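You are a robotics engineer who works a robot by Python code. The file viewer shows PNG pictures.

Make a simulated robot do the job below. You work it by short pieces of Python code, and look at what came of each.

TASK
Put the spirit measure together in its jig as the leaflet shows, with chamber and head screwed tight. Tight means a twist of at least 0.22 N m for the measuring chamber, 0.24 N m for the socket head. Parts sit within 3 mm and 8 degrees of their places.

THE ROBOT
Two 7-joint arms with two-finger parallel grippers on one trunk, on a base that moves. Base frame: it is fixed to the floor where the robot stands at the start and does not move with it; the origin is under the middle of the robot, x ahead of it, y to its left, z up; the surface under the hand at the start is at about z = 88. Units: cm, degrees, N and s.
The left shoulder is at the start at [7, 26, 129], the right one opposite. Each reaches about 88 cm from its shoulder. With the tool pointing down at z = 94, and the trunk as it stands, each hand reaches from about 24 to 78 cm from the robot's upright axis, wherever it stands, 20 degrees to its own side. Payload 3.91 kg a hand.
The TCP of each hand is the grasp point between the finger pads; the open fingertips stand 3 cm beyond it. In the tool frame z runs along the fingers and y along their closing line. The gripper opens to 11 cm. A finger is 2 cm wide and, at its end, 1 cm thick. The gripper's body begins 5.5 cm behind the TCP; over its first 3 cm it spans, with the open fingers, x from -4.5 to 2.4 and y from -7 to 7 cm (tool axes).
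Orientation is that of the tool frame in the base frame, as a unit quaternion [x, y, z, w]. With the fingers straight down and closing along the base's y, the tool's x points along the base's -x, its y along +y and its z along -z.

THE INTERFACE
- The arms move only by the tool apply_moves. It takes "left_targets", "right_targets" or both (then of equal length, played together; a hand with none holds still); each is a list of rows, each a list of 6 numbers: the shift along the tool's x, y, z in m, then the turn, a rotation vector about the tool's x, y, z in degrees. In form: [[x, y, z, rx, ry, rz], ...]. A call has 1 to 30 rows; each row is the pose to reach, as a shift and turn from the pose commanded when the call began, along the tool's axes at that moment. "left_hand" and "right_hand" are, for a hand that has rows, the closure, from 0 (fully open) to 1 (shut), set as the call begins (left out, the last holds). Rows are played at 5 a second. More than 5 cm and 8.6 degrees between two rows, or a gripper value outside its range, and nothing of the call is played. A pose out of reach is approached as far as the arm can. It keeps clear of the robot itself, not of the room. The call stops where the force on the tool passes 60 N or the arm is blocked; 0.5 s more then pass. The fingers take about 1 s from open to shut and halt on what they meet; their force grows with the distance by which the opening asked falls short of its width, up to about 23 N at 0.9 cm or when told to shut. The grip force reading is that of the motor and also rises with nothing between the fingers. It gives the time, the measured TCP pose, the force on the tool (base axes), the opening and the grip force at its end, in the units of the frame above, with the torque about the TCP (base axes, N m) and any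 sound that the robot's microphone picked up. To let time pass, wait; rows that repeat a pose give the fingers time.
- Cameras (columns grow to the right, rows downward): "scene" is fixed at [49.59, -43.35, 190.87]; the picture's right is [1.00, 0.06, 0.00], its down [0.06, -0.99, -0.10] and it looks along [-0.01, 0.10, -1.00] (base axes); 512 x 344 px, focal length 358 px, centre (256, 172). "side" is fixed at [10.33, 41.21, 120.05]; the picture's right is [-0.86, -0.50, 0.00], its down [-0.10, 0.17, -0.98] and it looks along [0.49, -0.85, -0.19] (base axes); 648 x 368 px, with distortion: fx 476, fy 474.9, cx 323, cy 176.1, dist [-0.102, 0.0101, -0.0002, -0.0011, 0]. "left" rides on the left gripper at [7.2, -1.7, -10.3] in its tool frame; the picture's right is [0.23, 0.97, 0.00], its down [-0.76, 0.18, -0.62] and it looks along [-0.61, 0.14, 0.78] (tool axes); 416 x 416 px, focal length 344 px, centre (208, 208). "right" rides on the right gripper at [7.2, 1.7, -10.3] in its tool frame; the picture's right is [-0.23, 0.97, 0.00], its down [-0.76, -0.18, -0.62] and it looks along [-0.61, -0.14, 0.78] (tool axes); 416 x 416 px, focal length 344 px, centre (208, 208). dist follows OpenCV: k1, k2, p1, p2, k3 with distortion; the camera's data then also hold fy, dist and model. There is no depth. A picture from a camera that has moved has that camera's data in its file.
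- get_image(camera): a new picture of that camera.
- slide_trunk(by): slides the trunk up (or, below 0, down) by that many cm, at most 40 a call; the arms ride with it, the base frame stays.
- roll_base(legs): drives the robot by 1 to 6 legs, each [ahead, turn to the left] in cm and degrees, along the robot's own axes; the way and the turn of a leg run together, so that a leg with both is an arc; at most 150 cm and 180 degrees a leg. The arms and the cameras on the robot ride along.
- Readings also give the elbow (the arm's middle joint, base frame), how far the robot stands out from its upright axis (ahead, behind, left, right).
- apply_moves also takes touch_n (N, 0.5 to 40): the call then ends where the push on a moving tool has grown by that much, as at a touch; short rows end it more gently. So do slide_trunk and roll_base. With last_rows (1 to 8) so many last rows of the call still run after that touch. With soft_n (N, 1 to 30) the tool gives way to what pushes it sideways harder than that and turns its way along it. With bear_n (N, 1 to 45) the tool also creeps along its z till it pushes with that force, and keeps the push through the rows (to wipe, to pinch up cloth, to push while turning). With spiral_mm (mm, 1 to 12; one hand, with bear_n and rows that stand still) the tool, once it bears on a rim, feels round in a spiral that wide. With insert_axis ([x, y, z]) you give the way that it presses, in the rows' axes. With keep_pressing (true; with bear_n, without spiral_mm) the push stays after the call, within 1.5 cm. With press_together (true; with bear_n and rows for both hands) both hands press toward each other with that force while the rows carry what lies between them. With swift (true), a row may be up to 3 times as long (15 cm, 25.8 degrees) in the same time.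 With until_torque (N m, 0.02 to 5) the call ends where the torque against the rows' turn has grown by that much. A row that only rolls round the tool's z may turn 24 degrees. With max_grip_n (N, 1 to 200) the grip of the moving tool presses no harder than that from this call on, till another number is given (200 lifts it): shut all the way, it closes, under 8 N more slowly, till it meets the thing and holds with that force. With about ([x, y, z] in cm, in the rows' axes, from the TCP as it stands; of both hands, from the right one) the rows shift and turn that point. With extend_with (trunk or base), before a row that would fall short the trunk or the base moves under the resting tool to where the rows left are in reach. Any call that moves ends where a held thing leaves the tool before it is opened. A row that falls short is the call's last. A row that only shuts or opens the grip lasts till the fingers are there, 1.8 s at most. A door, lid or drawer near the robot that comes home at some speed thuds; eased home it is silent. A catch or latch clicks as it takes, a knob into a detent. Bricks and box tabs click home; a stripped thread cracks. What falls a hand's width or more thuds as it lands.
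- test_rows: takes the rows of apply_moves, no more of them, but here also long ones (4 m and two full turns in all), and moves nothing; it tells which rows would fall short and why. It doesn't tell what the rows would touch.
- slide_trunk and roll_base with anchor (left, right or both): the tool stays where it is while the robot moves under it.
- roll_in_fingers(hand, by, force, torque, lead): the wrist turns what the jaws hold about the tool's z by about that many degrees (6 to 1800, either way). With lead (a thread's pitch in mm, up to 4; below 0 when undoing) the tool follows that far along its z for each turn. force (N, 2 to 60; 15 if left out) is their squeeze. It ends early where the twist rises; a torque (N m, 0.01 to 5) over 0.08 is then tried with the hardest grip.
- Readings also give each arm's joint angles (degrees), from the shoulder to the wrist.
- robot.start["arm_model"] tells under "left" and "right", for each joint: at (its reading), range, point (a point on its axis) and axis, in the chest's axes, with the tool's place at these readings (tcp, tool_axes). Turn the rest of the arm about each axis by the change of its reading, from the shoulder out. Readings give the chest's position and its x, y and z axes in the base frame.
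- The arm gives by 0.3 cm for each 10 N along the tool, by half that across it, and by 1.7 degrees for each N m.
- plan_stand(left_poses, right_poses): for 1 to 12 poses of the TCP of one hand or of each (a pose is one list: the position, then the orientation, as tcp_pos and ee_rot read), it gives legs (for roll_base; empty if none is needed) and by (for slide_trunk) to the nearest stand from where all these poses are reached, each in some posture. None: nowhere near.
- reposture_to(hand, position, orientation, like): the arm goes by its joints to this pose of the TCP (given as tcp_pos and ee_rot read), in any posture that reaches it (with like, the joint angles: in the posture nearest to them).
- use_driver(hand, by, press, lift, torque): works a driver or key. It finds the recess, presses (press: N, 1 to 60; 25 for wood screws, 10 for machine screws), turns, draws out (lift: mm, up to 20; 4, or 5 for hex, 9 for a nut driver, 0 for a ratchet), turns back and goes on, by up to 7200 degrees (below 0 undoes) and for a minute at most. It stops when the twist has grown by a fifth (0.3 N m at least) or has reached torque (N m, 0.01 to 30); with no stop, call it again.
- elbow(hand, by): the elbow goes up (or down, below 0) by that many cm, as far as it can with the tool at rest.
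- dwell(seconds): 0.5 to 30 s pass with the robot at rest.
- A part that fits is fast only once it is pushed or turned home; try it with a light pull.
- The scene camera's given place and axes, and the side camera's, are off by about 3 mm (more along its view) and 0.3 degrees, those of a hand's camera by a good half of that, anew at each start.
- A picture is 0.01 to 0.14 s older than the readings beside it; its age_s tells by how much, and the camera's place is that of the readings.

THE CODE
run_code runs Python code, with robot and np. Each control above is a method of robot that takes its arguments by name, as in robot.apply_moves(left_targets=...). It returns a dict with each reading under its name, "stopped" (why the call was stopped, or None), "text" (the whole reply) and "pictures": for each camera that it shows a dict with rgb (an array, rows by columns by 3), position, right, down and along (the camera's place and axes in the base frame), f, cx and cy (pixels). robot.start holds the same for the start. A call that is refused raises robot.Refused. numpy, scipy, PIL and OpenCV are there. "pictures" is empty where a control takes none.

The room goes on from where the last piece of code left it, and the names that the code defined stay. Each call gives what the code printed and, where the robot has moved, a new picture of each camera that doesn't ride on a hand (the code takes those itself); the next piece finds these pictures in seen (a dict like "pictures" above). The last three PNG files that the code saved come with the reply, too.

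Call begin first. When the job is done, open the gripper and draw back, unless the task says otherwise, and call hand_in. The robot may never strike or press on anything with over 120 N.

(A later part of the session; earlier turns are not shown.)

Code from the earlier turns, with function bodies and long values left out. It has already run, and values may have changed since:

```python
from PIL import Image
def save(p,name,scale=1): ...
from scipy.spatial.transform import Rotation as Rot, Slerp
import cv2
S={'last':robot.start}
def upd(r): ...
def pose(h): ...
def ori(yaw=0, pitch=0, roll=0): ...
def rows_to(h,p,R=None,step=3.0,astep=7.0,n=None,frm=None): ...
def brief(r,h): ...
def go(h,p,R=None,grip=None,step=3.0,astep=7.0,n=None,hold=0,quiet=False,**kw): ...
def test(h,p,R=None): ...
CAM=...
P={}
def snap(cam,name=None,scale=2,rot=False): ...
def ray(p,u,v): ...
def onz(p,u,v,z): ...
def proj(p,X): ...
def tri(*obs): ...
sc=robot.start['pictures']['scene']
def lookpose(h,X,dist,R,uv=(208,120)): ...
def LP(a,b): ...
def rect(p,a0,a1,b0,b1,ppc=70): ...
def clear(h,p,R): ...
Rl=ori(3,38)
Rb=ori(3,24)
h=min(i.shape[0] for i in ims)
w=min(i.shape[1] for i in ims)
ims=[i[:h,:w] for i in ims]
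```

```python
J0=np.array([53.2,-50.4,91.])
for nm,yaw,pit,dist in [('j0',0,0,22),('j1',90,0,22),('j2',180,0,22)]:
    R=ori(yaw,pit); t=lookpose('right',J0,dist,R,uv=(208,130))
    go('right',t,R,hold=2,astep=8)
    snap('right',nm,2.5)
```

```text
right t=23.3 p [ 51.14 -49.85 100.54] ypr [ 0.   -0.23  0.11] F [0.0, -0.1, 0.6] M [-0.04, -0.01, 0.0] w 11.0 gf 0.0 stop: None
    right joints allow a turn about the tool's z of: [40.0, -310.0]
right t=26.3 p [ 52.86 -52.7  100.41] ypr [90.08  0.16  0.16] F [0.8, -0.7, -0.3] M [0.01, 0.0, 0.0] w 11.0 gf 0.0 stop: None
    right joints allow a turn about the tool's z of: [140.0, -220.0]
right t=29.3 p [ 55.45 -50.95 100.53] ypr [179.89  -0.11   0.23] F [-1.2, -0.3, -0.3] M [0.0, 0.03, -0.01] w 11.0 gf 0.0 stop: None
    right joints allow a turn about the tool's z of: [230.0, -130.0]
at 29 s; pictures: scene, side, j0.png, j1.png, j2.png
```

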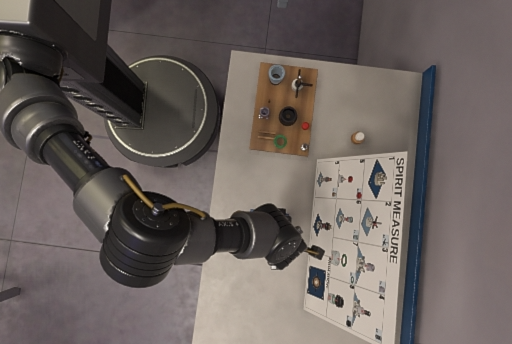

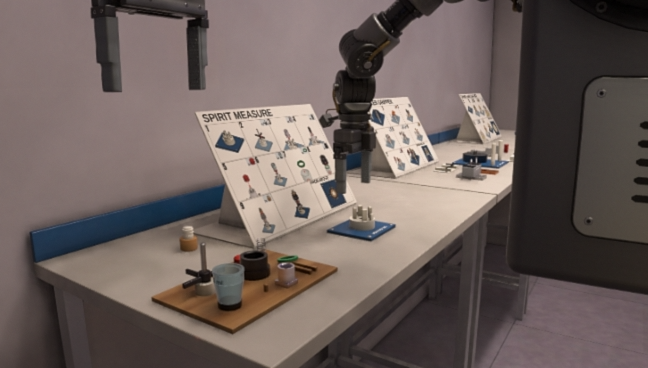

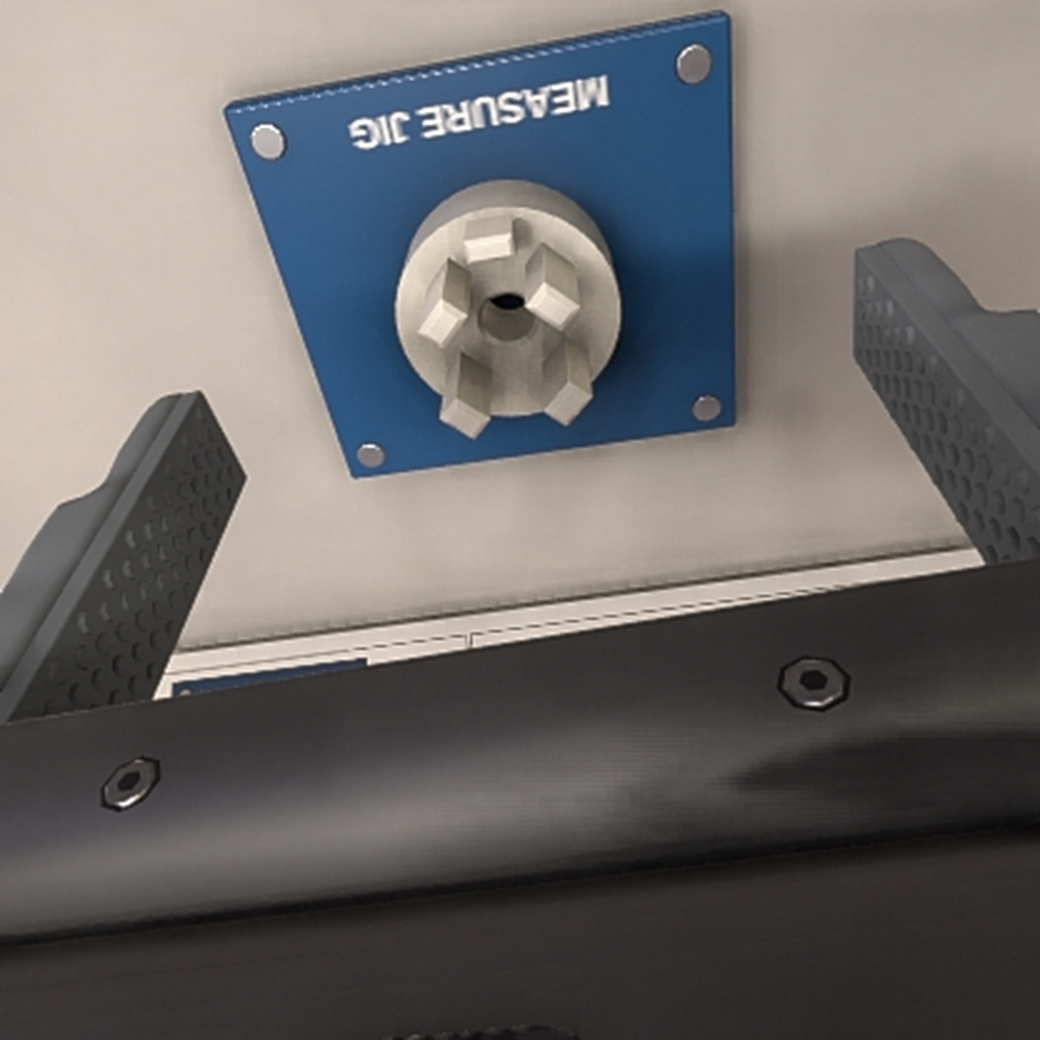

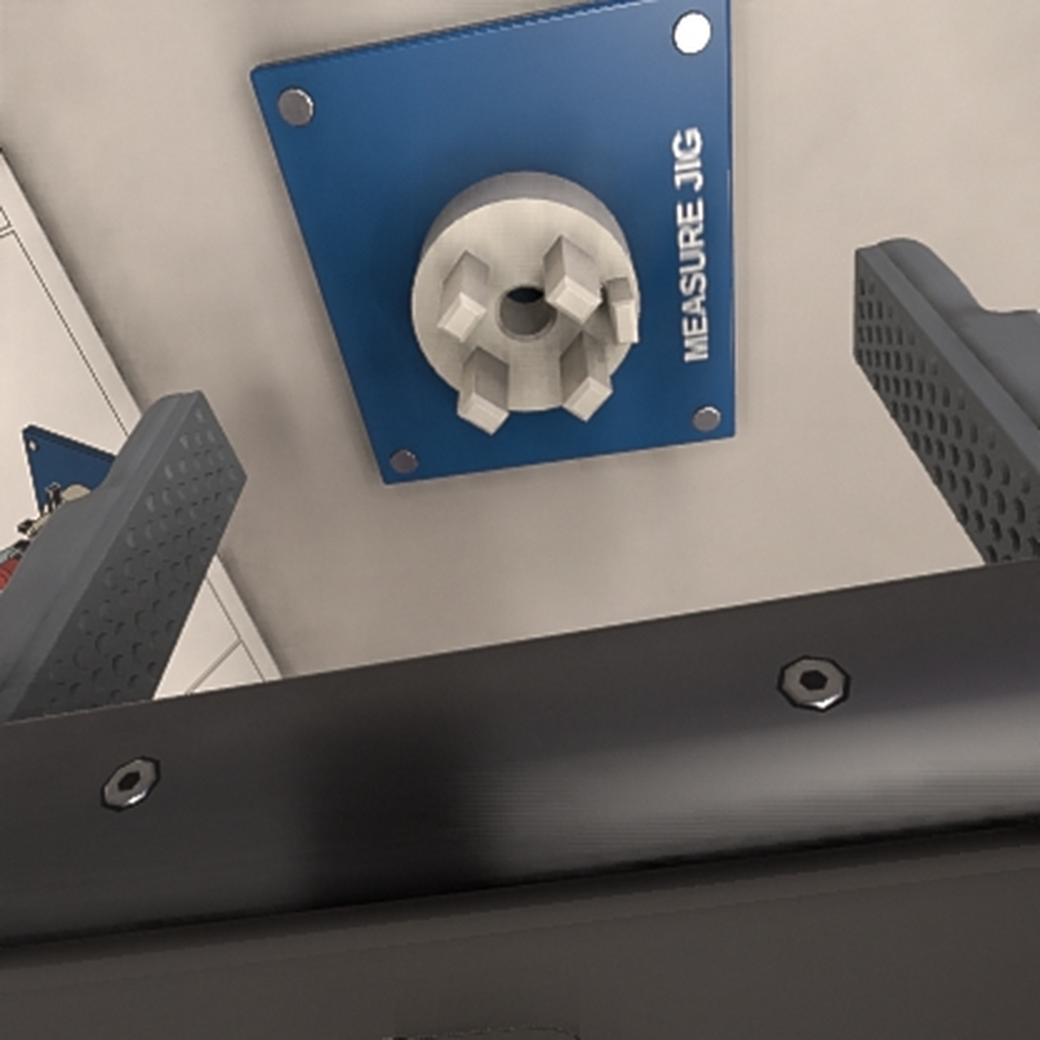

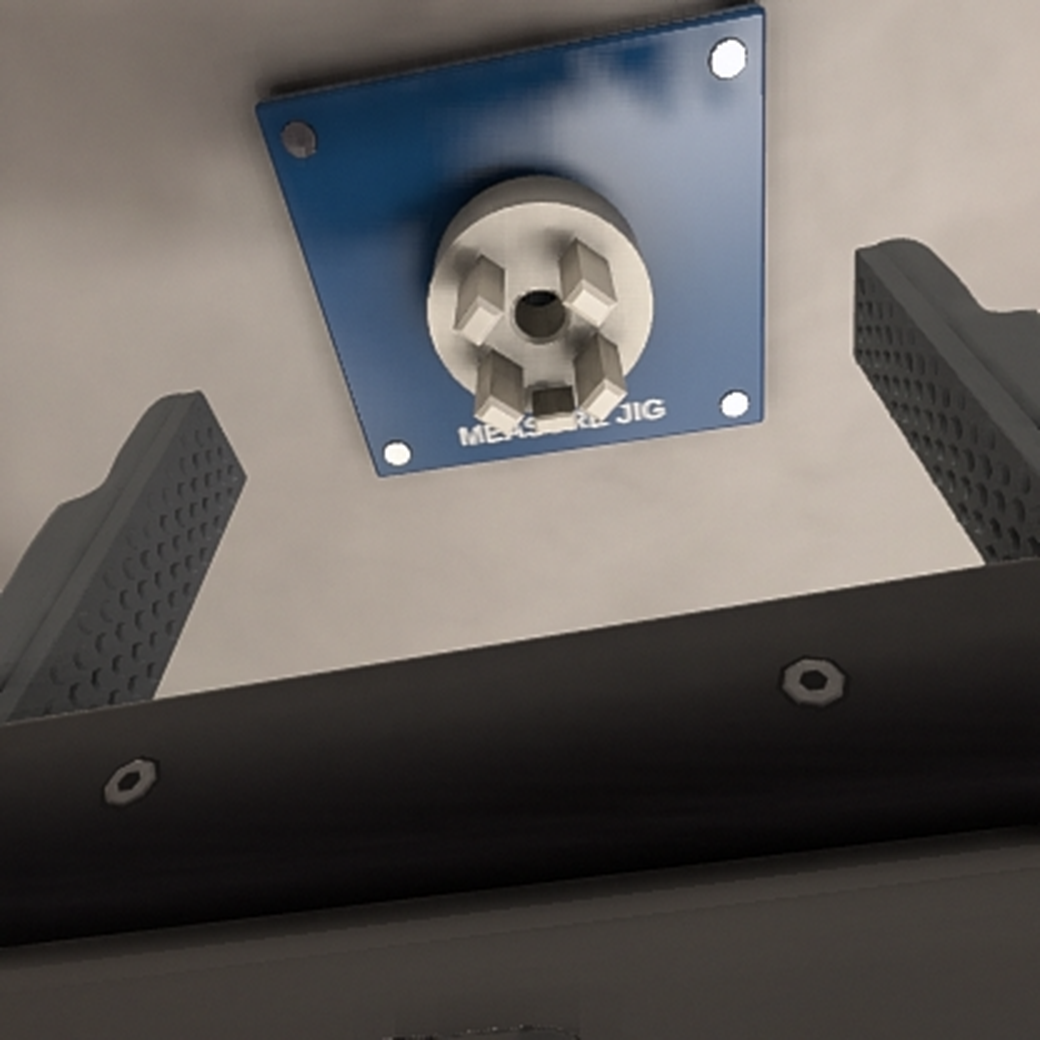

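```python
for nm,yaw,pit,dist in [('j3',110,20,26),('j4',45,-20,25),('j5',0,30,23),('j6',-35,0,30)]:
    R=ori(yaw,pit); t=lookpose('right',J0,dist,R,uv=(208,135))
    go('right',t,R,hold=2,astep=8)
    snap('right',nm,2.5)
import os
a=[np.array(Image.open(n+'.png')) for n in('j3','j4','j5','j6')]
Image.fromarray(np.vstack([np.hstack([a[0][:620],a[1][:620]]),np.hstack([a[2][:620],a[3][:620]])])).save('a.png')
for n in('j3','j4','j5','j6'): os.remove(n+'.png')
```

```text
right t=31.5 p [ 55.11 -56.8  101.65] ypr [124.02  16.35  -2.13] F [-0.2, 0.3, 0.4] M [-0.02, -0.03, -0.01] w 11.0 gf 0.0 stop: None
    right hand out of reach, approached as far as the arm can: row 9 (row 9: joint 1 at its end (1 is at the shoulder); short by 0.8 cm and 7.0 degrees) | right joints allow a turn about the tool's z of: [160.0, -190.0]
right t=34.4 p [ 52.96 -49.38 103.5 ] ypr [ 45.06 -19.95   0.3 ] F [-0.5, -0.1, 0.0] M [0.01, 0.01, 0.03] w 11.0 gf 0.0 stop: None
    right joints allow a turn about the tool's z of: [90.0, -250.0]
right t=36.8 p [ 45.72 -49.73  98.57] ypr [ 0.16 30.27 -0.16] F [0.3, -0.1, 0.4] M [0.0, 0.03, -0.01] w 11.0 gf 0.0 stop: None
    right joints allow a turn about the tool's z of: [50.0, -300.0]
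right t=38.6 p [ 49.17 -46.05 107.48] ypr [-35.02  -0.07   0.22] F [-0.2, 0.1, -0.3] M [-0.01, -0.03, -0.02] w 11.0 gf 0.1 stop: None
    right joints allow a turn about the tool's z of: [0.0, -350.0]
at 39 s; pictures: scene, side
```

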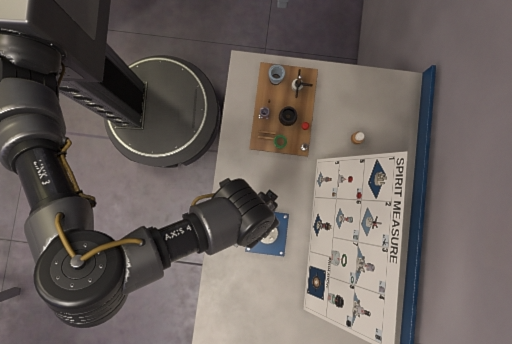

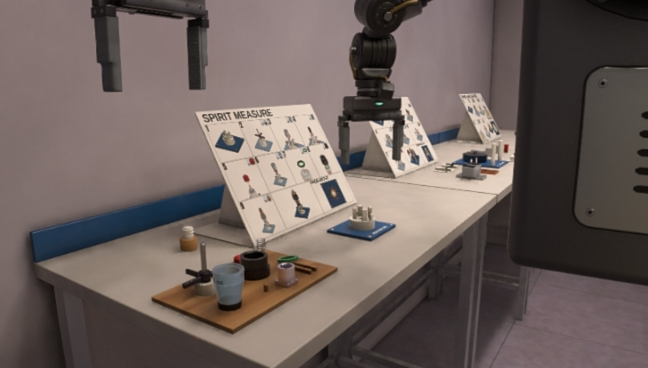

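```python
def px(u,v,s=2.5): return ((u+0.5)/s-0.5,(v+0.5)/s-0.5)
scr={'A':[('j0',268,141),('j1',691,32),('j2',734,404)],'B':[('j0',693,63),('j1',706,417),('j2',397,453)],
     'C':[('j0',706,407),('j1',404,461),('j2',299,139)],'D':[('j0',370,455),('j1',295,106),('j2',728,58)]}
X0={}
for k,o in scr.items():
    X,res=tri(*[(P[n],*px(u,v)) for n,u,v in o]); X0[k]=X; print(k,X,res)
def crop(p,u,v,r,s):
    M=np.array([[s,0,-(u-r)*s],[0,s,-(v-r)*s]],float)
    return cv2.warpAffine(p['rgb'],M,(int(2*r*s),int(2*r*s)),flags=cv2.INTER_CUBIC)
tiles=[];OBS=[]
for n in ['j0','j1','j2','j3','j4','j5','j6']:
    row=[]
    for k in 'ABCD':
        u,v=proj(P[n],X0[k])[0]
        c=crop(P[n],u,v,14,8); f=c.astype(float)
        bl=(f[...,2]-f[...,0])/(f[...,2]+f[...,0]+10)
        m=(bl<0.17).astype(np.uint8)
        nl,lab,st,ce=cv2.connectedComponentsWithStats(m)
        l=lab[112,112]
        c=c.copy()
        if l>0 and st[l,0]>0 and st[l,1]>0 and st[l,0]+st[l,2]<224 and st[l,1]+st[l,3]<224:
            cu,cv_=ce[l]; OBS.append((n,k,u-14+cu/8,v-14+cv_/8)); cv2.circle(c,(int(cu),int(cv_)),3,(255,0,0),-1)
            cs,_=cv2.findContours((lab==l).astype(np.uint8),cv2.RETR_EXTERNAL,cv2.CHAIN_APPROX_NONE); cv2.drawContours(c,cs,-1,(0,255,0),1)
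        row.append(c)
    tiles.append(np.vstack(row))
Image.fromarray(np.hstack(tiles)).save('a.png')
print(len(OBS))
```

```text
A [ 48.273 -55.806  88.683] [array([-1.5, -0.6]), array([-0.6,  1. ]), array([-0.5, -0.2])]
B [ 48.911 -45.46   88.619] [array([-1.3, -0.7]), array([-0.4,  0.6]), array([-0.5, -0.1])]
C [ 58.251 -46.057  88.667] [array([-1.2, -0.5]), array([-0.4,  0.3]), array([-1.1,  0.2])]
D [ 57.601 -56.414  88.707] [array([-1.1, -0.5]), array([-0.7,  0.8]), array([-0.8,  0.1])]
20
at 39 s; pictures: a.png
```

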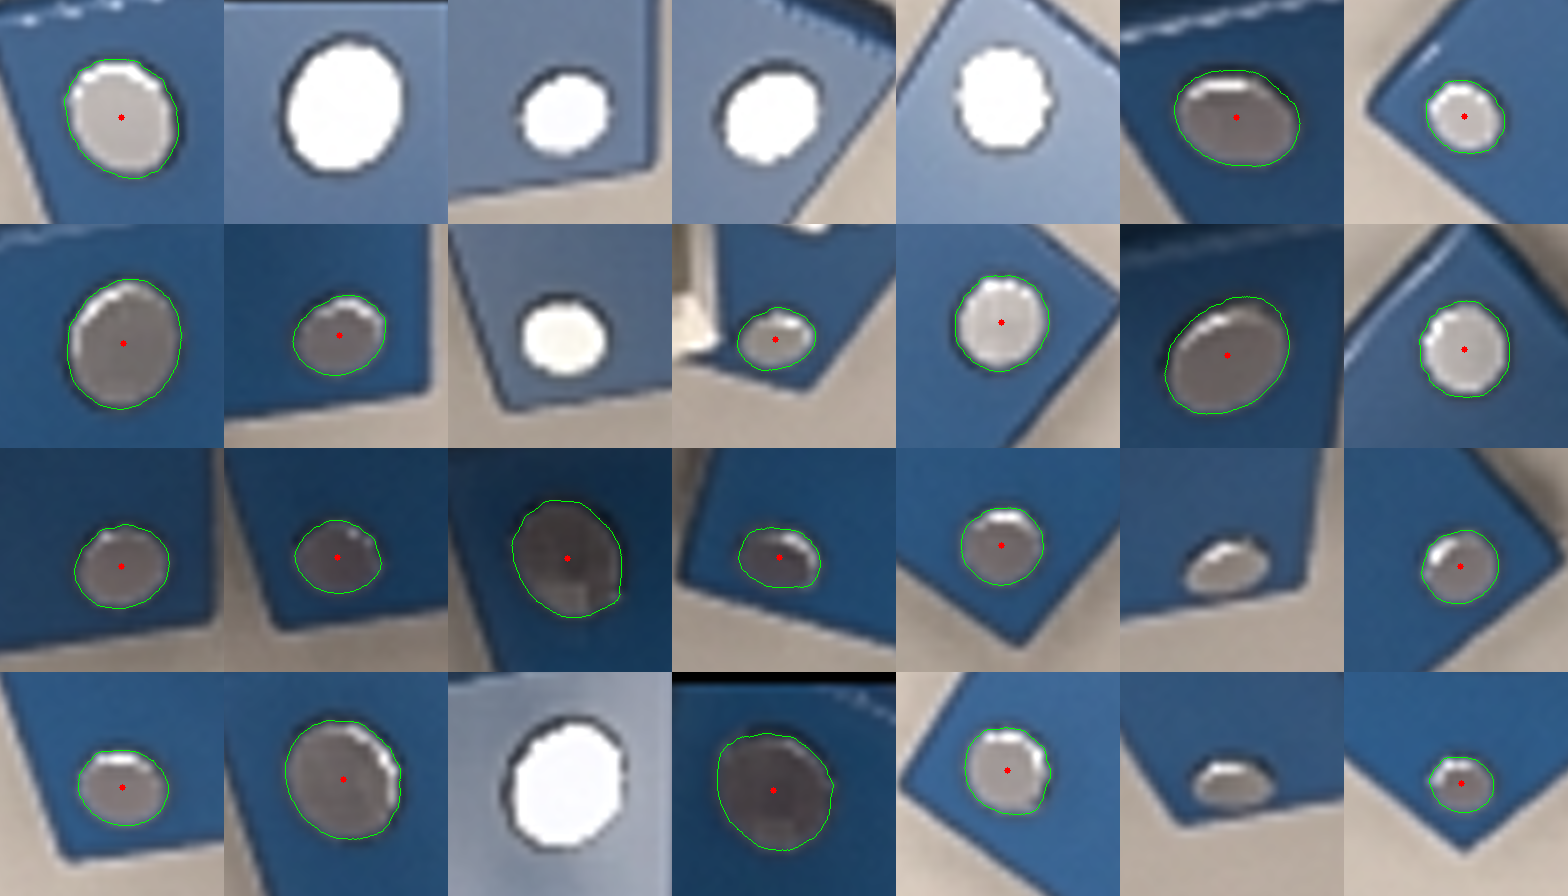

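```python
from scipy.optimize import least_squares
names=['j0','j1','j2','j3','j4','j5','j6']
for n,k,x,y in [('j1','A',343,106),('j2','A',565,113),('j3','A',771,116),('j4','A',1002,99),('j2','B',564,337),('j5','C',1227,567),('j2','D',566,785),('j5','D',1233,783)]:
    u,v=proj(P[n],X0[k])[0]; OBS.append((n,k,u-14+(x%224)/8,v-14+(y%224)/8))
for n in names:
    p=P[n]; t,R=p['tcp']
    print(n,R.inv().apply(p['position']-t),R.inv().apply(p['along']),R.inv().apply(p['right']))
def corr(p,c):
    q=dict(p); M=np.array([p['right'],p['down'],p['along']]).T
    U,_,Vt=np.linalg.svd(M); M=U@Vt
    q['position']=np.array(p['position'])+M@c[:3]
    M2=M@Rot.from_rotvec(c[3:6],degrees=True).as_matrix()
    q['right'],q['down'],q['along']=M2.T
    return q
def resf(x):
    X=dict(zip('ABCD',x[6:].reshape(4,3))); r=[]
    for n,k,u,v in OBS: r+=list(proj(corr(P[n],x[:6]),X[k])[0]-[u,v])
    return np.r_[np.array(r)/0.4,x[:3]/0.18,x[3:6]/0.18]
x0=np.r_[np.zeros(6),np.concatenate([X0[k] for k in 'ABCD'])]
s=least_squares(resf,x0); print(s.x[:6],s.x[6:].reshape(4,3)); 
rr=(s.fun[:-6]*0.4).reshape(-1,2)
for n in names: print(n,[np.round(r,1).tolist() for r,o in zip(rr,OBS) if o[0]==n])
print(np.sqrt(np.diag(np.linalg.inv(s.jac.T@s.jac)))[:9])
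CC=s.x[:6].copy(); XS=s.x[6:].reshape(4,3); print(XS.mean(0))
e=(XS[2]-XS[1])+(XS[3]-XS[0]); e2=(XS[1]-XS[0])+(XS[2]-XS[3]); print(np.degrees(np.arctan2(e[1],e[0])),np.degrees(np.arctan2(e2[1],e2[0]))-90,np.linalg.norm(e)/2,np.linalg.norm(e2)/2)
```

```text
j0 [  7.082   1.461 -10.439] [-0.607 -0.14   0.782] [-0.225  0.974  0.001]
j1 [  7.438   1.69  -10.376] [-0.607 -0.144  0.782] [-0.229  0.973  0.002]
j2 [  7.164   1.717 -10.369] [-0.607 -0.143  0.782] [-0.231  0.973 -0.   ]
j3 [  7.41    1.751 -10.365] [-0.605 -0.141  0.783] [-0.227  0.974 -0.   ]
j4 [  7.392   1.543 -10.415] [-0.605 -0.144  0.783] [-0.229  0.973  0.002]
j5 [  7.298   1.454 -10.226] [-0.607 -0.145  0.781] [-0.231  0.973  0.002]
j6 [  7.074   1.648 -10.415] [-0.606 -0.144  0.782] [-0.229  0.973  0.002]
[-0.022  0.033  0.24  -0.014  0.006 -0.046] [[ 48.38  -55.735  88.886]
 [ 49.021 -45.578  88.88 ]
 [ 58.185 -46.168  88.901]
 [ 57.544 -56.313  88.902]]
j0 [[-0.9, -0.7], [-1.3, -0.3], [-1.3, -0.6], [-0.9, -0.6]]
j1 [[-0.5, 0.1], [-0.3, 0.0], [-0.6, 0.3], [-0.7, 0.3]]
j2 [[-0.2, -0.6], [-0.1, -0.7], [-0.0, -0.5], [-0.3, -0.7]]
j3 [[0.9, -0.1], [0.8, 0.3], [1.6, -0.1], [1.5, -0.3]]
j4 [[0.4, 1.1], [0.3, 1.0], [0.3, 0.9], [0.6, 0.9]]
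j5 [[0.6, 0.7], [0.8, 0.4], [0.6, 0.4], [0.7, 0.6]]
j6 [[-0.4, -0.6], [-0.6, -0.6], [-0.6, -0.4], [-0.3, -0.4]]
[0.041 0.056 0.124 0.09  0.096 0.139 0.032 0.032 0.031]
[ 53.282 -50.948  88.892]
-3.645046384256615 -3.6137370378615827 9.182484401908845 10.170772087273672
at 39 s; pictures: none, as the robot has not moved
```

```python
def campose_to_tcp(p,h='right'):
    c,M=CAM[h]; W=np.array([p['right'],p['down'],p['along']]).T
    R=Rot.from_matrix(W@np.linalg.inv(M.T)); return np.array(p['position'])-R.apply(c),R
print(pose('right')[0],campose_to_tcp(P['j6'])[0])
for i in range(2):
    r=upd(robot.dwell(seconds=0.5)); print('dwell',r['right_tcp_pos'],r['right_ee_rot'],r['right_joint angles'],r['chest position'],r['robot x, y, heading'],campose_to_tcp(snap('right'))[0])
for i in range(4):
    r=upd(robot.apply_moves(right_targets=[[0,0,0,0,0,0]])); print('still',r['right_tcp_pos'],r['right_ee_rot'],r['right_joint angles'],campose_to_tcp(snap('right'))[0],r['pictures'].keys())
for i in range(4):
    r=upd(robot.apply_moves(right_targets=[[0,0,-0.01,0,0,0],[0,0,0,0,0,0],[0,0,0,0,0,0]])); print('mv',r['right_tcp_pos'],r['right_ee_rot'],r['right_joint angles'],r['chest position'],campose_to_tcp(snap('right'))[0])
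print(r['text'])
```

```text
[ 49.17 -46.05 107.48] [ 49.221 -46.192 107.599]
dwell [49.2, -46.02, 107.47] [0.3, 0.954, 0.001, 0.0] [-50.7, 130.0, 32.8, 102.3, -60.5, 18.4, 169.8] [-0.03, -0.09, 129.55] [-0.4, -0.06, -0.2] [ 49.254 -46.162 107.595]
dwell [49.2, -46.01, 107.48] [0.3, 0.954, 0.001, 0.0] [-50.7, 130.0, 32.8, 102.3, -60.5, 18.4, 169.7] [0.07, 0.0, 129.43] [-0.4, -0.06, -0.2] [ 49.256 -46.153 107.607]
still [49.19, -46.03, 107.48] [0.3, 0.954, 0.001, 0.0] [-50.7, 130.0, 32.8, 102.3, -60.5, 18.4, 169.7] [ 49.247 -46.172 107.607] dict_keys([])
still [49.2, -46.02, 107.48] [0.3, 0.954, 0.001, 0.0] [-50.7, 130.0, 32.8, 102.3, -60.5, 18.4, 169.7] [ 49.256 -46.153 107.607] dict_keys([])
still [49.2, -46.02, 107.48] [0.3, 0.954, 0.001, 0.0] [-50.7, 130.0, 32.8, 102.3, -60.5, 18.4, 169.7] [ 49.256 -46.162 107.606] dict_keys([])
still [49.2, -46.02, 107.48] [0.3, 0.954, 0.001, 0.0] [-50.7, 130.0, 32.8, 102.3, -60.5, 18.4, 169.7] [ 49.256 -46.163 107.607] dict_keys([])
mv [49.14, -46.05, 107.45] [0.3, 0.954, 0.001, 0.0] [-50.6, 129.9, 32.7, 102.4, -60.4, 18.3, 169.8] [0.08, -0.02, 129.43] [ 49.194 -46.191 107.584]
mv [49.15, -46.13, 107.56] [0.3, 0.954, 0.001, 0.0] [-50.5, 130.0, 32.6, 102.5, -60.4, 18.4, 169.9] [0.11, -0.03, 129.43] [ 49.245 -46.141 107.635]
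mv [49.26, -46.13, 107.4] [0.3, 0.954, 0.002, -0.001] [-50.6, 130.0, 32.5, 102.4, -60.3, 18.4, 169.8] [0.11, -0.04, 129.43] [ 49.24  -46.208 107.561]
mv [49.23, -46.1, 107.45] [0.3, 0.954, 0.002, -0.001] [-50.5, 130.0, 32.4, 102.5, -60.2, 18.4, 169.9] [0.09, -0.04, 129.43] [ 49.202 -46.178 107.612]
clock: 44.2
left_tcp_pos: [52.66, 4.35, 122.42]
left_ee_rot: [0.001, 1.0, 0.0, 0.0]
left_ft_force: [0.0, 0.6, 1.0]
left_moment: [-0.01, 0.0, -0.02]
left_grip_width: 10.98
left_grip_force: 0.0
left_joint angles: [139.7, -4.0, -136.8, 91.7, -37.4, 48.2, -172.3]
left_elbow: [33.08, 21.32, 156.51]
right_tcp_pos: [49.23, -46.1, 107.45]
right_ee_rot: [0.3, 0.954, 0.002, -0.001]
right_ft_force: [0.2, 0.5, 0.3]
right_moment: [0.01, 0.0, 0.01]
right_grip_width: 11.0
right_grip_force: 0.1
right_joint angles: [-50.5, 130.0, 32.4, 102.5, -60.2, 18.4, 169.9]
right_elbow: [28.35, -53.97, 143.66]
right joints allow a turn about the tool's z of: [0.0, -350.0]
trunk travel left (down, up): [-80.4, 13.6]
robot x, y, heading: [-0.4, -0.06, -0.2]
stands out: [57.4, 28.4, 32.4, 62.3]
chest position: [0.09, -0.04, 129.43]
chest axes: [[1.0, 0.0, -0.0004], [0.0, 1.0, 0.0005], [0.0004, -0.0005, 1.0]]
at 44 s; pictures: scene, side
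```

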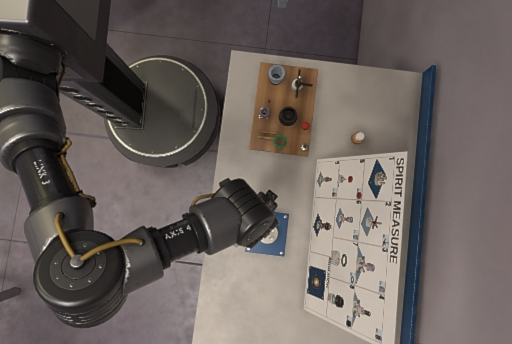

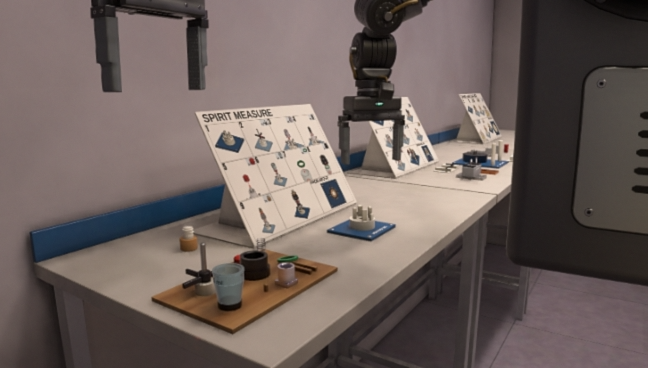

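```python
CMD={}
def cpose(h): return CMD[h] if h in CMD else pose(h)
def blend(h,p,R,g=0.3):
    pm,Rm=pose(h)
    CMD[h]=(p+g*(pm-p),Rot.from_rotvec(g*(Rm*R.inv()).as_rotvec())*R)
def go(h,p,R=None,grip=None,step=3.0,astep=7.0,n=None,hold=0,quiet=False,g=0.25,**kw):
    if R is None: R=cpose(h)[1]
    p=np.array(p,float)
    while True:
        p0,R0=cpose(h)
        rows=rows_to(h,p,R,step,astep,n,frm=(p0,R0))
        more=len(rows)+hold>30
        if more: rows=rows[:25]
        else: rows=rows+[rows[-1]]*hold
        a={h+'_targets':rows}
        if grip is not None: a[h+'_hand']=grip
        r=upd(robot.apply_moves(**a,**kw))
        pe=p0+R0.apply(np.array(rows[-1][:3])*100); Re=R0*Rot.from_rotvec(rows[-1][3:],degrees=True)
        if r['stopped'] or 'out of reach' in r['text'] or 'bear_n' in kw or 'soft_n' in kw or np.linalg.norm(pe-pose(h)[0])>1.0: CMD[h]=pose(h)
        else: blend(h,pe,Re,g)
        if not more or r['stopped']: break
    if not quiet: brief(r,h)
    return r
CMD['right']=(np.array([49.2,-46.08,107.46]),pose('right')[1])
def C(n): return corr(P[n],CC)
def circ(c,r,z,n=60):
    t=np.linspace(0,2*np.pi,n); return np.c_[c[0]+r*np.cos(t),c[1]+r*np.sin(t),np.full(n,z)]
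def view(p,X,r,s,lines=(),col=(255,0,0),gain=1.0,gamma=1.0):
    u,v=proj(p,X)[0]; c=crop(p,u,v,r,s).copy()
    if gain!=1 or gamma!=1: c=np.clip(255*gain*(c/255.)**gamma,0,255).astype(np.uint8)
    for L in lines:
        q=(proj(p,L)-[u-r,v-r])*s
        cv2.polylines(c,[np.round(q*16).astype(np.int32)],False,col,1,cv2.LINE_AA,4)
    return c
def sheet(ims,name,nc=3):
    while len(ims)%nc: ims=ims+[np.zeros_like(ims[0])]
    Image.fromarray(np.vstack([np.hstack(ims[i:i+nc]) for i in range(0,len(ims),nc)])).save(name)
JC=np.array([53.28,-50.95]); JY=-3.63
def jl(L): 
    L=np.array(L,float); return Rot.from_euler('z',JY,degrees=True).apply(L)+[JC[0],JC[1],0]
def post(a,r0,r1,w,z):
    return jl(Rot.from_euler('z',a,degrees=True).apply([[r0,-w,z],[r1,-w,z],[r1,w,z],[r0,w,z],[r0,-w,z]]))
lines=[circ(JC,2.6,90.8),circ(JC,2.6,88.8),circ(JC,0.6,90.8)]+[post(a,1.35,2.05,0.45,93.2) for a in(45,135,225,315)]
sheet([view(C(n),[*JC,91],62,4.2,lines) for n in ['j0','j1','j2','j3','j4','j5']],'a.png')
```

```text
at 44 s; pictures: a.png
```

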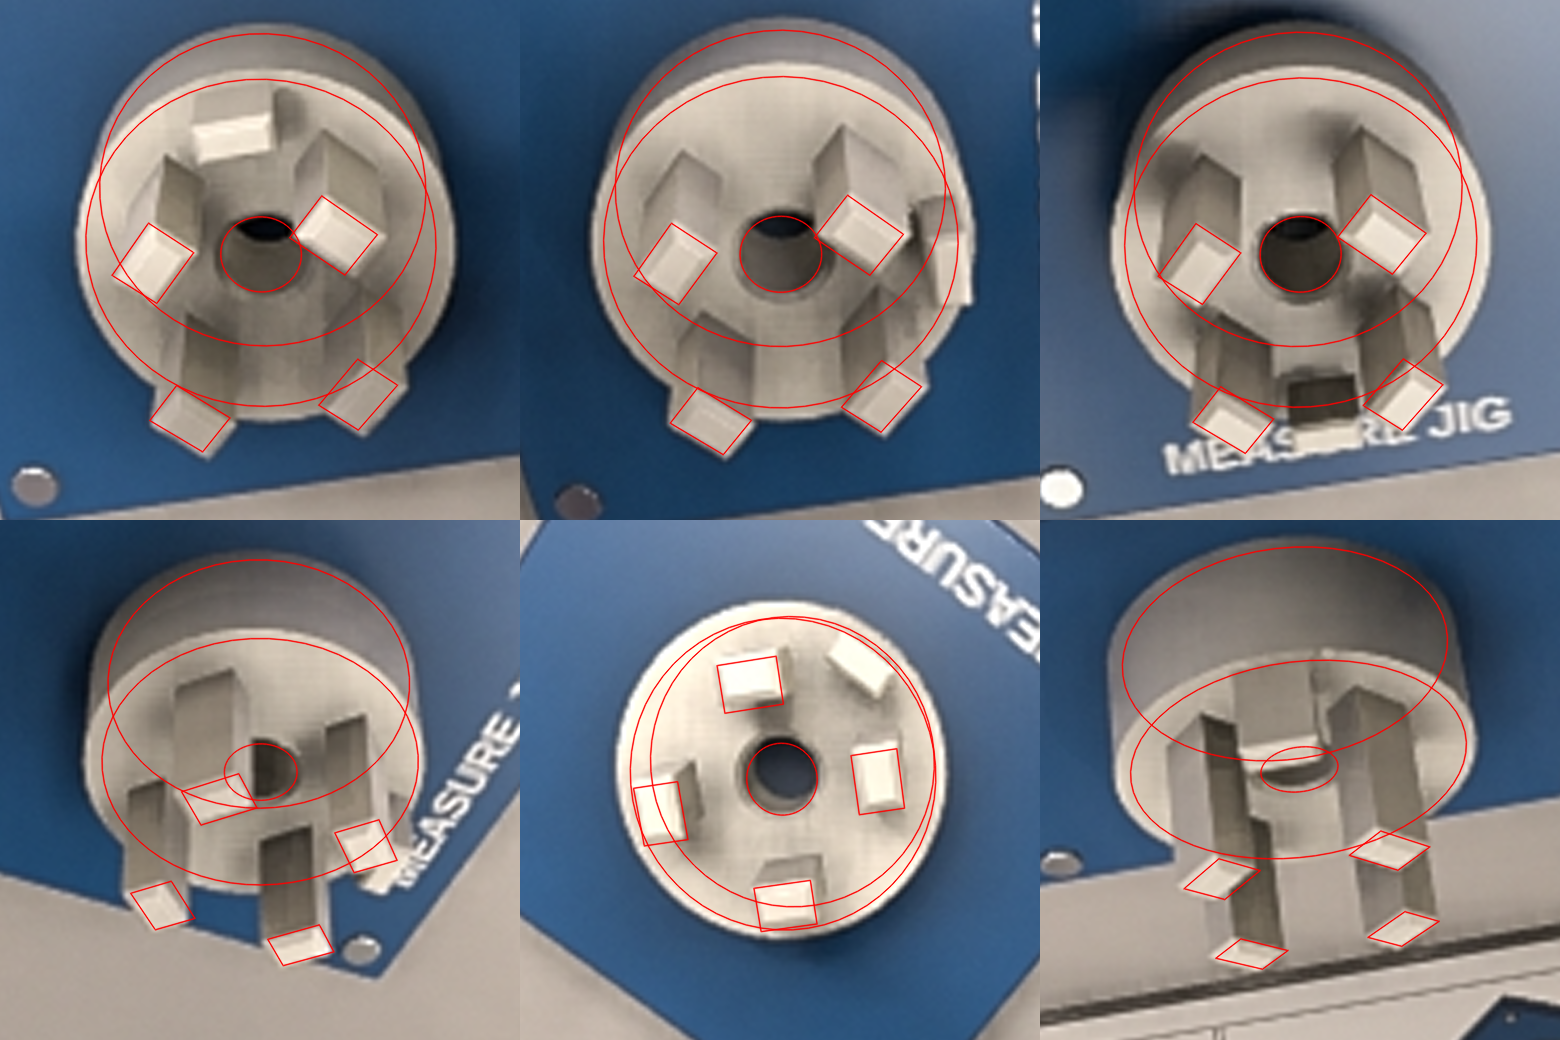

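```python
go('left',[50,27,124])
parts={'stem':onz(sc,299,85,92),'chamber':onz(sc,276.5,74.5,93),'body':onz(sc,264,113,91),'head':onz(sc,288,116,92),'cap':onz(sc,305.5,126,91),'seal':onz(sc,280,142,90),'spring':onz(sc,304.5,147,91),'cork':onz(sc,358,138,90)}
for k,v in parts.items(): print(k,v)
R=ori(10,0); t=lookpose('right',[56,-15,90],36,R,uv=(208,125)); print(t)
go('right',t,R,hold=2); snap('right','t0',3)
```

```text
left t=46.0 p [ 51.54  11.4  123.03] ypr [-0.11 -0.    0.  ] F [0.4, -0.3, 0.6] M [0.01, 0.01, 0.01] w 10.98 gf 0.1 stop: None
    left hand out of reach, approached as far as the arm can: row 3 (row 3: joint 3, 7 at its end (1 is at the shoulder); short by 1.5 cm and 0.0 degrees) | left joints allow a turn about the tool's z of: [0.0, -360.0]
stem [59.655 -8.381 92.   ]
chamber [53.074 -6.087 93.   ]
body [ 50.231 -16.822  91.   ]
head [ 57.016 -17.532  92.   ]
cap [ 62.195 -19.852  91.   ]
seal [ 55.291 -24.698  90.   ]
spring [ 62.205 -25.882  91.   ]
cork [ 77.442 -22.172  90.   ]
[ 48.213 -14.633 112.337]
right t=48.5 p [ 48.49 -23.25 110.85] ypr [-2.52 -0.01  0.23] F [-0.3, 0.1, 0.5] M [0.0, -0.04, 0.01] w 11.0 gf 0.0 stop: None
    right hand out of reach, approached as far as the arm can: row 9 (row 9: joint 1, 2, 7 at its end (1 is at the shoulder); short by 3.0 cm and 4.0 degrees) | right joints allow a turn about the tool's z of: [0.0, -340.0]
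at 48 s; pictures: scene, side, t0.png
```

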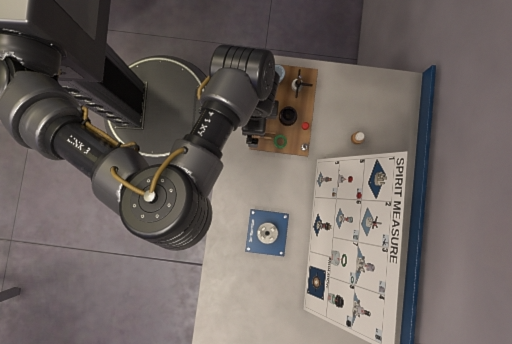

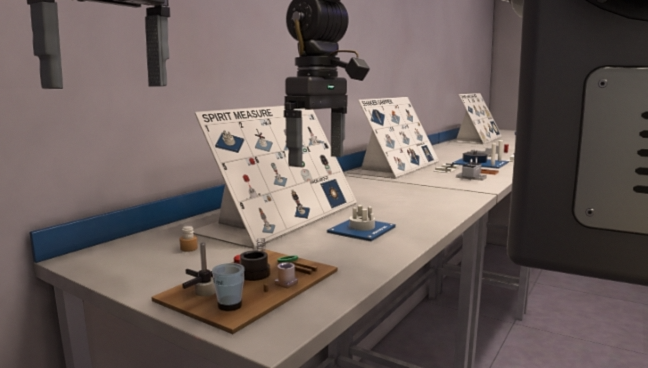

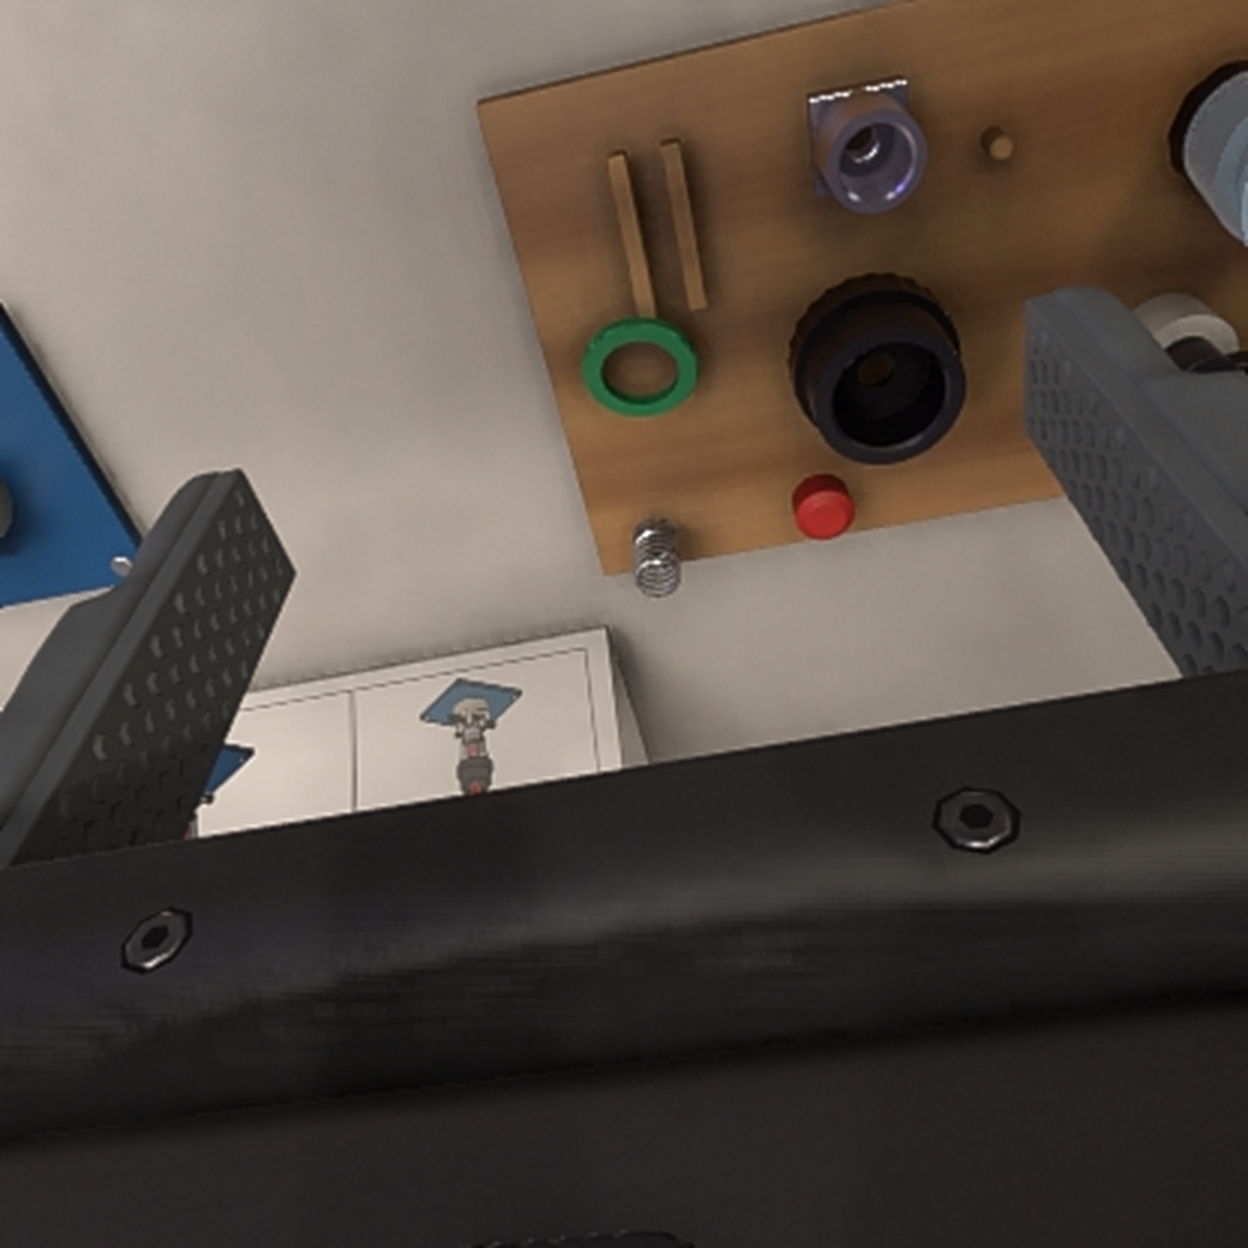

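```python
AM=robot.start['arm_model']
def fk(h,q,chest=None,full=False):
    m=AM[h]; R=np.eye(3); t=np.zeros(3); pts=[]; axs=[]
    for i in range(7):
        a=np.array(m['axis'][i]); a=a/np.linalg.norm(a); p=np.array(m['point'][i])
        pts.append(R@p+t); axs.append(R@a)
        Ri=Rot.from_rotvec(a*np.radians(q[i]-m['at'][i])).as_matrix()
        t=R@(p-Ri@p)+t; R=R@Ri
    if chest is None: chest=np.array(S['last']['chest position'])
    pos=R@np.array(m['tcp'])+t+chest; Rt=R@np.array(m['tool_axes']).T
    if full: return pos,Rt,np.array(pts)+chest,np.array(axs)
    return pos,Rt
for h in('left','right'):
    print(fk(h,S['last'][h+'_joint angles'])[0],pose(h)[0],S['last'][h+'_joint angles'])
def ik(h,p,R,q0,chest=None,iters=60,center=0.0):
    rg=np.array(AM[h]['range']); q=np.array(q0,float); Rm=R.as_matrix(); mid=rg.mean(1); half=(rg[:,1]-rg[:,0])/2
    for it in range(iters):
        pos,Rt,pts,axs=fk(h,q,chest,True)
        e=np.r_[p-pos,30*Rot.from_matrix(Rm@Rt.T).as_rotvec()]
        J=np.vstack([np.cross(axs,pos-pts).T,30*axs.T])
        Jp=J.T@np.linalg.inv(J@J.T+4*np.eye(6))
        dq=Jp@e
        if center and it<iters-8:
            z=(q-mid)/half; N=np.eye(7)-np.linalg.pinv(J)@J; dq+=N@(-center*z**5)
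        dq=np.degrees(dq); mx=np.abs(dq).max()
        if mx>20: dq*=20/mx
        q=np.clip(q+dq,rg[:,0],rg[:,1])
        if not center and np.linalg.norm(e)<0.02: break
    pos,Rt=fk(h,q,chest)
    err=np.linalg.norm(np.r_[p-pos,30*Rot.from_matrix(Rm@Rt.T).as_rotvec()])
    return q,err,np.minimum(q-rg[:,0],rg[:,1]-q)
rng=np.random.default_rng(0)
def allik(h,p,R,chest=None,N=14):
    rg=np.array(AM[h]['range']); out=[]
    for i in range(N):
        q,err,mg=ik(h,np.array(p,float),R,rng.uniform(rg[:,0],rg[:,1]),chest,70,0.25)
        if err<0.1 and not any(np.abs(q-o[0]).max()<12 for o in out): out.append((q,mg))
    return out
import time; t0=time.time()
for cz in(129.4,141):
  for p in([53.3,-51,97],[59.6,-8.4,97]):
    print('chest',cz,p)
    for q,mg in allik('right',p,ori(0),np.array([0,0,cz])): print('  ',np.round(q),round(mg[:6].min()),np.round(fk('right',q,np.array([0,0,cz]),True)[2][3]))
print(time.time()-t0)
```

```text
[ 51.616  11.451 123.017] [ 51.57  11.41 122.99] [145.7, 1.0, -146.7, 100.8, -27.8, 46.4, -172.8]
[ 48.471 -23.322 110.887] [ 48.49 -23.25 110.85] [-66.4, 146.6, 70.5, 114.2, -76.2, 15.3, 171.8]
chest 129.4 [53.3, -51, 97]
   [  91.    1.  105.   77.   76.    4. -168.] 8 [ 45. -30. 129.]
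   [-66. 136.  23.  84. -42.  21. 129.] 0 [ 34. -51. 138.]
   [  94.   55. -110.   77.  -74.    6.  113.] 10 [ 31. -55. 130.]
   [108.  11. 139.  85.  38.  22. 172.] 8 [ 43. -35. 139.]
chest 129.4 [59.6, -8.4, 97]
   [  91.    5. -106.   66.  -76.    7.  152.] 8 [ 45. -26. 129.]
chest 141 [53.3, -51, 97]
   [ 72.  51. -96.  64. -68.  -2. 103.] 16 [ 32. -53. 133.]
   [  72.    3.   96.   60.   77.  -13. -153.] 7 [ 43. -31. 129.]
chest 141 [59.6, -8.4, 97]
   [ 73.   1. -93.  47. -76. -10. 135.] 8 [ 43. -24. 130.]
   [  37.  -10.  -26.   63.   37. -103.  -10.] 12 [ 31. -18. 113.]
   [  35.  -10.  -20.   67.   15. -103.    7.] 12 [ 31. -18. 112.]
4.5884108543396
at 48 s; pictures: none, as the robot has not moved
```

```python
keyp=[[59.6,-8.4,96],[59.6,-8.4,106],[53,-6,95],[50,-17,93],[77.4,-22,93],[62,-26,93],[53.3,-51,94],[53.3,-51,104],[53.3,-51,112]]
for cz in(124,130,136,142):
    print('chest',cz)
    for p in keyp:
        q,err,mg=ik('right',np.array(p,float),ori(90),[85,25,-100,70,-70,5,40],np.array([0,0,cz]),100,0.25)
        print('  ',p,np.round(q),round(err,2),round(mg[:6].min()))
```

```text
chest 124
   [59.6, -8.4, 96] [ 100.    4. -116.   72.  -69.   17.   69.] 0.0 15
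   [59.6, -8.4, 106] [ 113.    3. -119.   75.  -69.   29.   71.] 0.0 15
   [53, -6, 95] [ 101.    5. -114.   89.  -67.   11.   84.] 0.0 17
   [50, -17, 93] [  99.   22. -115.  105.  -67.    3.   81.] 0.0 17
   [77.4, -22, 93] [  90.   -0. -147.   17.   -4.   73.   89.] 21.1 0
   [62, -26, 93] [  96.   23. -115.   71.  -70.   13.   49.] 0.0 14
   [53.3, -51, 94] [  99.   55. -114.   79.  -74.    8.   24.] 0.0 10
   [53.3, -51, 104] [ 117.   53. -125.   81.  -80.   17.   25.] 0.0 4
   [53.3, -51, 112] [ 129.   49. -133.   79.  -83.   26.   22.] 0.0 1
chest 130
   [59.6, -8.4, 96] [  92.    4. -114.   67.  -69.   11.   65.] 0.0 15
   [59.6, -8.4, 106] [ 106.    4. -117.   74.  -69.   22.   70.] 0.0 15
   [53, -6, 95] [  92.    5. -113.   84.  -67.    5.   80.] 0.0 17
   [50, -17, 93] [  90.   22. -113.  100.  -67.   -4.   77.] 0.0 17
   [77.4, -22, 93] [  87.    1. -147.   22.   -4.   65.   89.] 21.08 0
   [62, -26, 93] [  88.   22. -111.   65.  -69.    7.   45.] 0.0 15
   [53.3, -51, 94] [  88.   54. -108.   75.  -71.    4.   21.] 0.0 13
   [53.3, -51, 104] [ 106.   55. -119.   81.  -76.   12.   25.] 0.0 8
   [53.3, -51, 112] [ 120.   52. -127.   81.  -80.   19.   25.] 0.0 4
chest 136
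   [59.6, -8.4, 96] [  84.    2. -110.   59.  -69.    5.   59.] 0.0 15
   [59.6, -8.4, 106] [  98.    4. -115.   71.  -69.   15.   68.] 0.0 15
   [53, -6, 95] [  83.    4. -111.   77.  -68.   -2.   74.] 0.0 16
   [50, -17, 93] [  81.   21. -110.   92.  -67.   -9.   71.] 0.0 17
   [77.4, -22, 93] [  83.    1. -147.   23.   -3.   59.   90.] 21.87 0
   [62, -26, 93] [  79.   20. -106.   56.  -68.    2.   38.] 0.0 16
   [53.3, -51, 94] [  77.   52. -101.   68.  -67.    1.   17.] 0.0 17
   [53.3, -51, 104] [  95.   55. -112.   78.  -73.    7.   23.] 0.0 11
   [53.3, -51, 112] [ 110.   54. -121.   81.  -78.   13.   25.] 0.0 6
chest 142
   [59.6, -8.4, 96] [  74.   -0. -104.   46.  -69.   -2.   48.] 0.0 15
   [59.6, -8.4, 106] [  89.    3. -113.   65.  -69.    9.   63.] 0.0 15
   [53, -6, 95] [  74.    3. -107.   68.  -68.   -8.   65.] 0.0 16
   [50, -17, 93] [  71.   20. -105.   83.  -66.  -15.   62.] 0.0 18
   [77.4, -22, 93] [  78.    1. -147.   23.   -2.   54.   90.] 22.46 0
   [62, -26, 93] [ 70.  16. -98.  41. -67.  -3.  26.] 0.0 17
   [53.3, -51, 94] [ 67.  48. -94.  58. -64.  -2.  10.] 0.0 20
   [53.3, -51, 104] [  84.   54. -106.   73.  -70.    3.   20.] 0.0 14
   [53.3, -51, 112] [  99.   55. -114.   79.  -74.    8.   24.] 0.0 10
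at 48 s; pictures: none, as the robot has not moved
```

```python
r=upd(robot.slide_trunk(by=6.5)); CMD.clear(); brief(r,'right'); brief(r,'left'); print(r['chest position'])
for q,mg in allik('left',[50,32,130],ori(-45)): print('  ',np.round(q),round(mg[:6].min()))
go('right',[46,-42,124],ori(25))
print(S['last']['right_joint angles'],S['last']['right_elbow'])
print(ik('right',np.array([48,-40,122.]),ori(30),[85,25,-100,70,-70,5,100],None,100,0.25))
```

```text
right t=49.8 p [ 48.57 -23.37 117.24] ypr [-2.52 -0.01  0.23] F [-0.3, 0.8, 0.7] M [-0.04, 0.02, 0.0] w 11.0 gf 0.0 stop: None
left t=49.8 p [ 51.65  11.34 129.48] ypr [-0.11 -0.11 -0.  ] F [0.1, 0.0, -0.8] M [-0.01, -0.02, 0.03] w 10.98 gf 0.0 stop: None
[0.06, -0.06, 135.82]
   [ 137.   37. -126.  104.  -77.   34.  104.] 7
   [140. -21. 129. 106.  60.  39. 145.] 2
right t=51.7 p [ 45.68 -42.04 124.4 ] ypr [25.29 -0.    0.  ] F [0.0, -0.1, -0.3] M [0.01, -0.04, 0.0] w 11.0 gf 0.1 stop: None
    right joints allow a turn about the tool's z of: [50.0, -290.0]
[-36.4, 131.2, 37.4, 112.0, -70.7, 26.9, 116.7] [24.53, -53.34, 155.64]
(array([ 129.277,   50.385, -125.278,  108.148,  -79.317,   21.636,
        112.187]), np.float64(5.0334655782387784e-14), array([40.723, 73.385, 21.722, 35.852,  4.683, 93.364, 59.813]))
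at 52 s; pictures: scene, side
```

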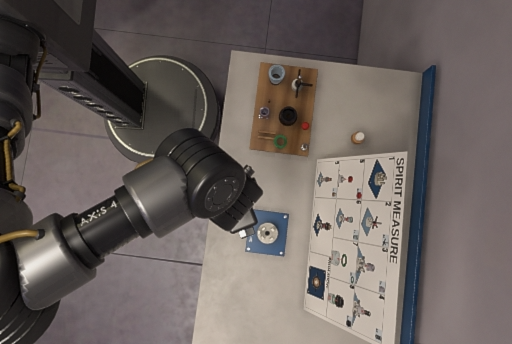

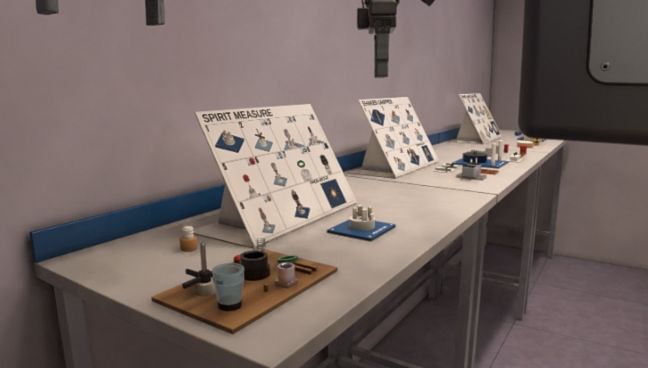

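```python
try:
    r=upd(robot.reposture_to(hand='right',position=[47,-40,122],orientation=ori(30).as_quat().tolist(),like=[129,50,-125,108,-79,22,112])); CMD.clear(); brief(r,'right'); print(r['right_joint angles'],r['right_elbow'])
except robot.Refused as e: print('refused',e)
try:
    r=upd(robot.reposture_to(hand='left',position=[50,30,129],orientation=ori(30).as_quat().tolist(),like=[137,20,-130,104,-60,40,-130])); CMD.clear(); brief(r,'left'); print(r['left_joint angles'],r['left_elbow'])
except robot.Refused as e: print('refused',e)
```

```text
right t=57.7 p [ 47.11 -40.01 122.  ] ypr [30.13  0.11 -0.03] F [0.3, -0.3, -0.2] M [-0.01, -0.01, 0.01] w 11.0 gf 0.1 stop: None
[131.5, 51.1, -127.4, 111.1, -77.9, 21.7, 113.8] [27.84, -53.83, 151.81]
left t=59.5 p [ 50.    29.96 129.05] ypr [30.02 -0.06 -0.22] F [-0.2, -0.1, 0.0] M [0.01, 0.0, -0.01] w 10.98 gf 0.0 stop: None
[143.9, 29.6, -141.0, 107.7, -58.6, 37.3, -172.3] [28.72, 42.83, 161.46]
at 60 s; pictures: scene, side
```

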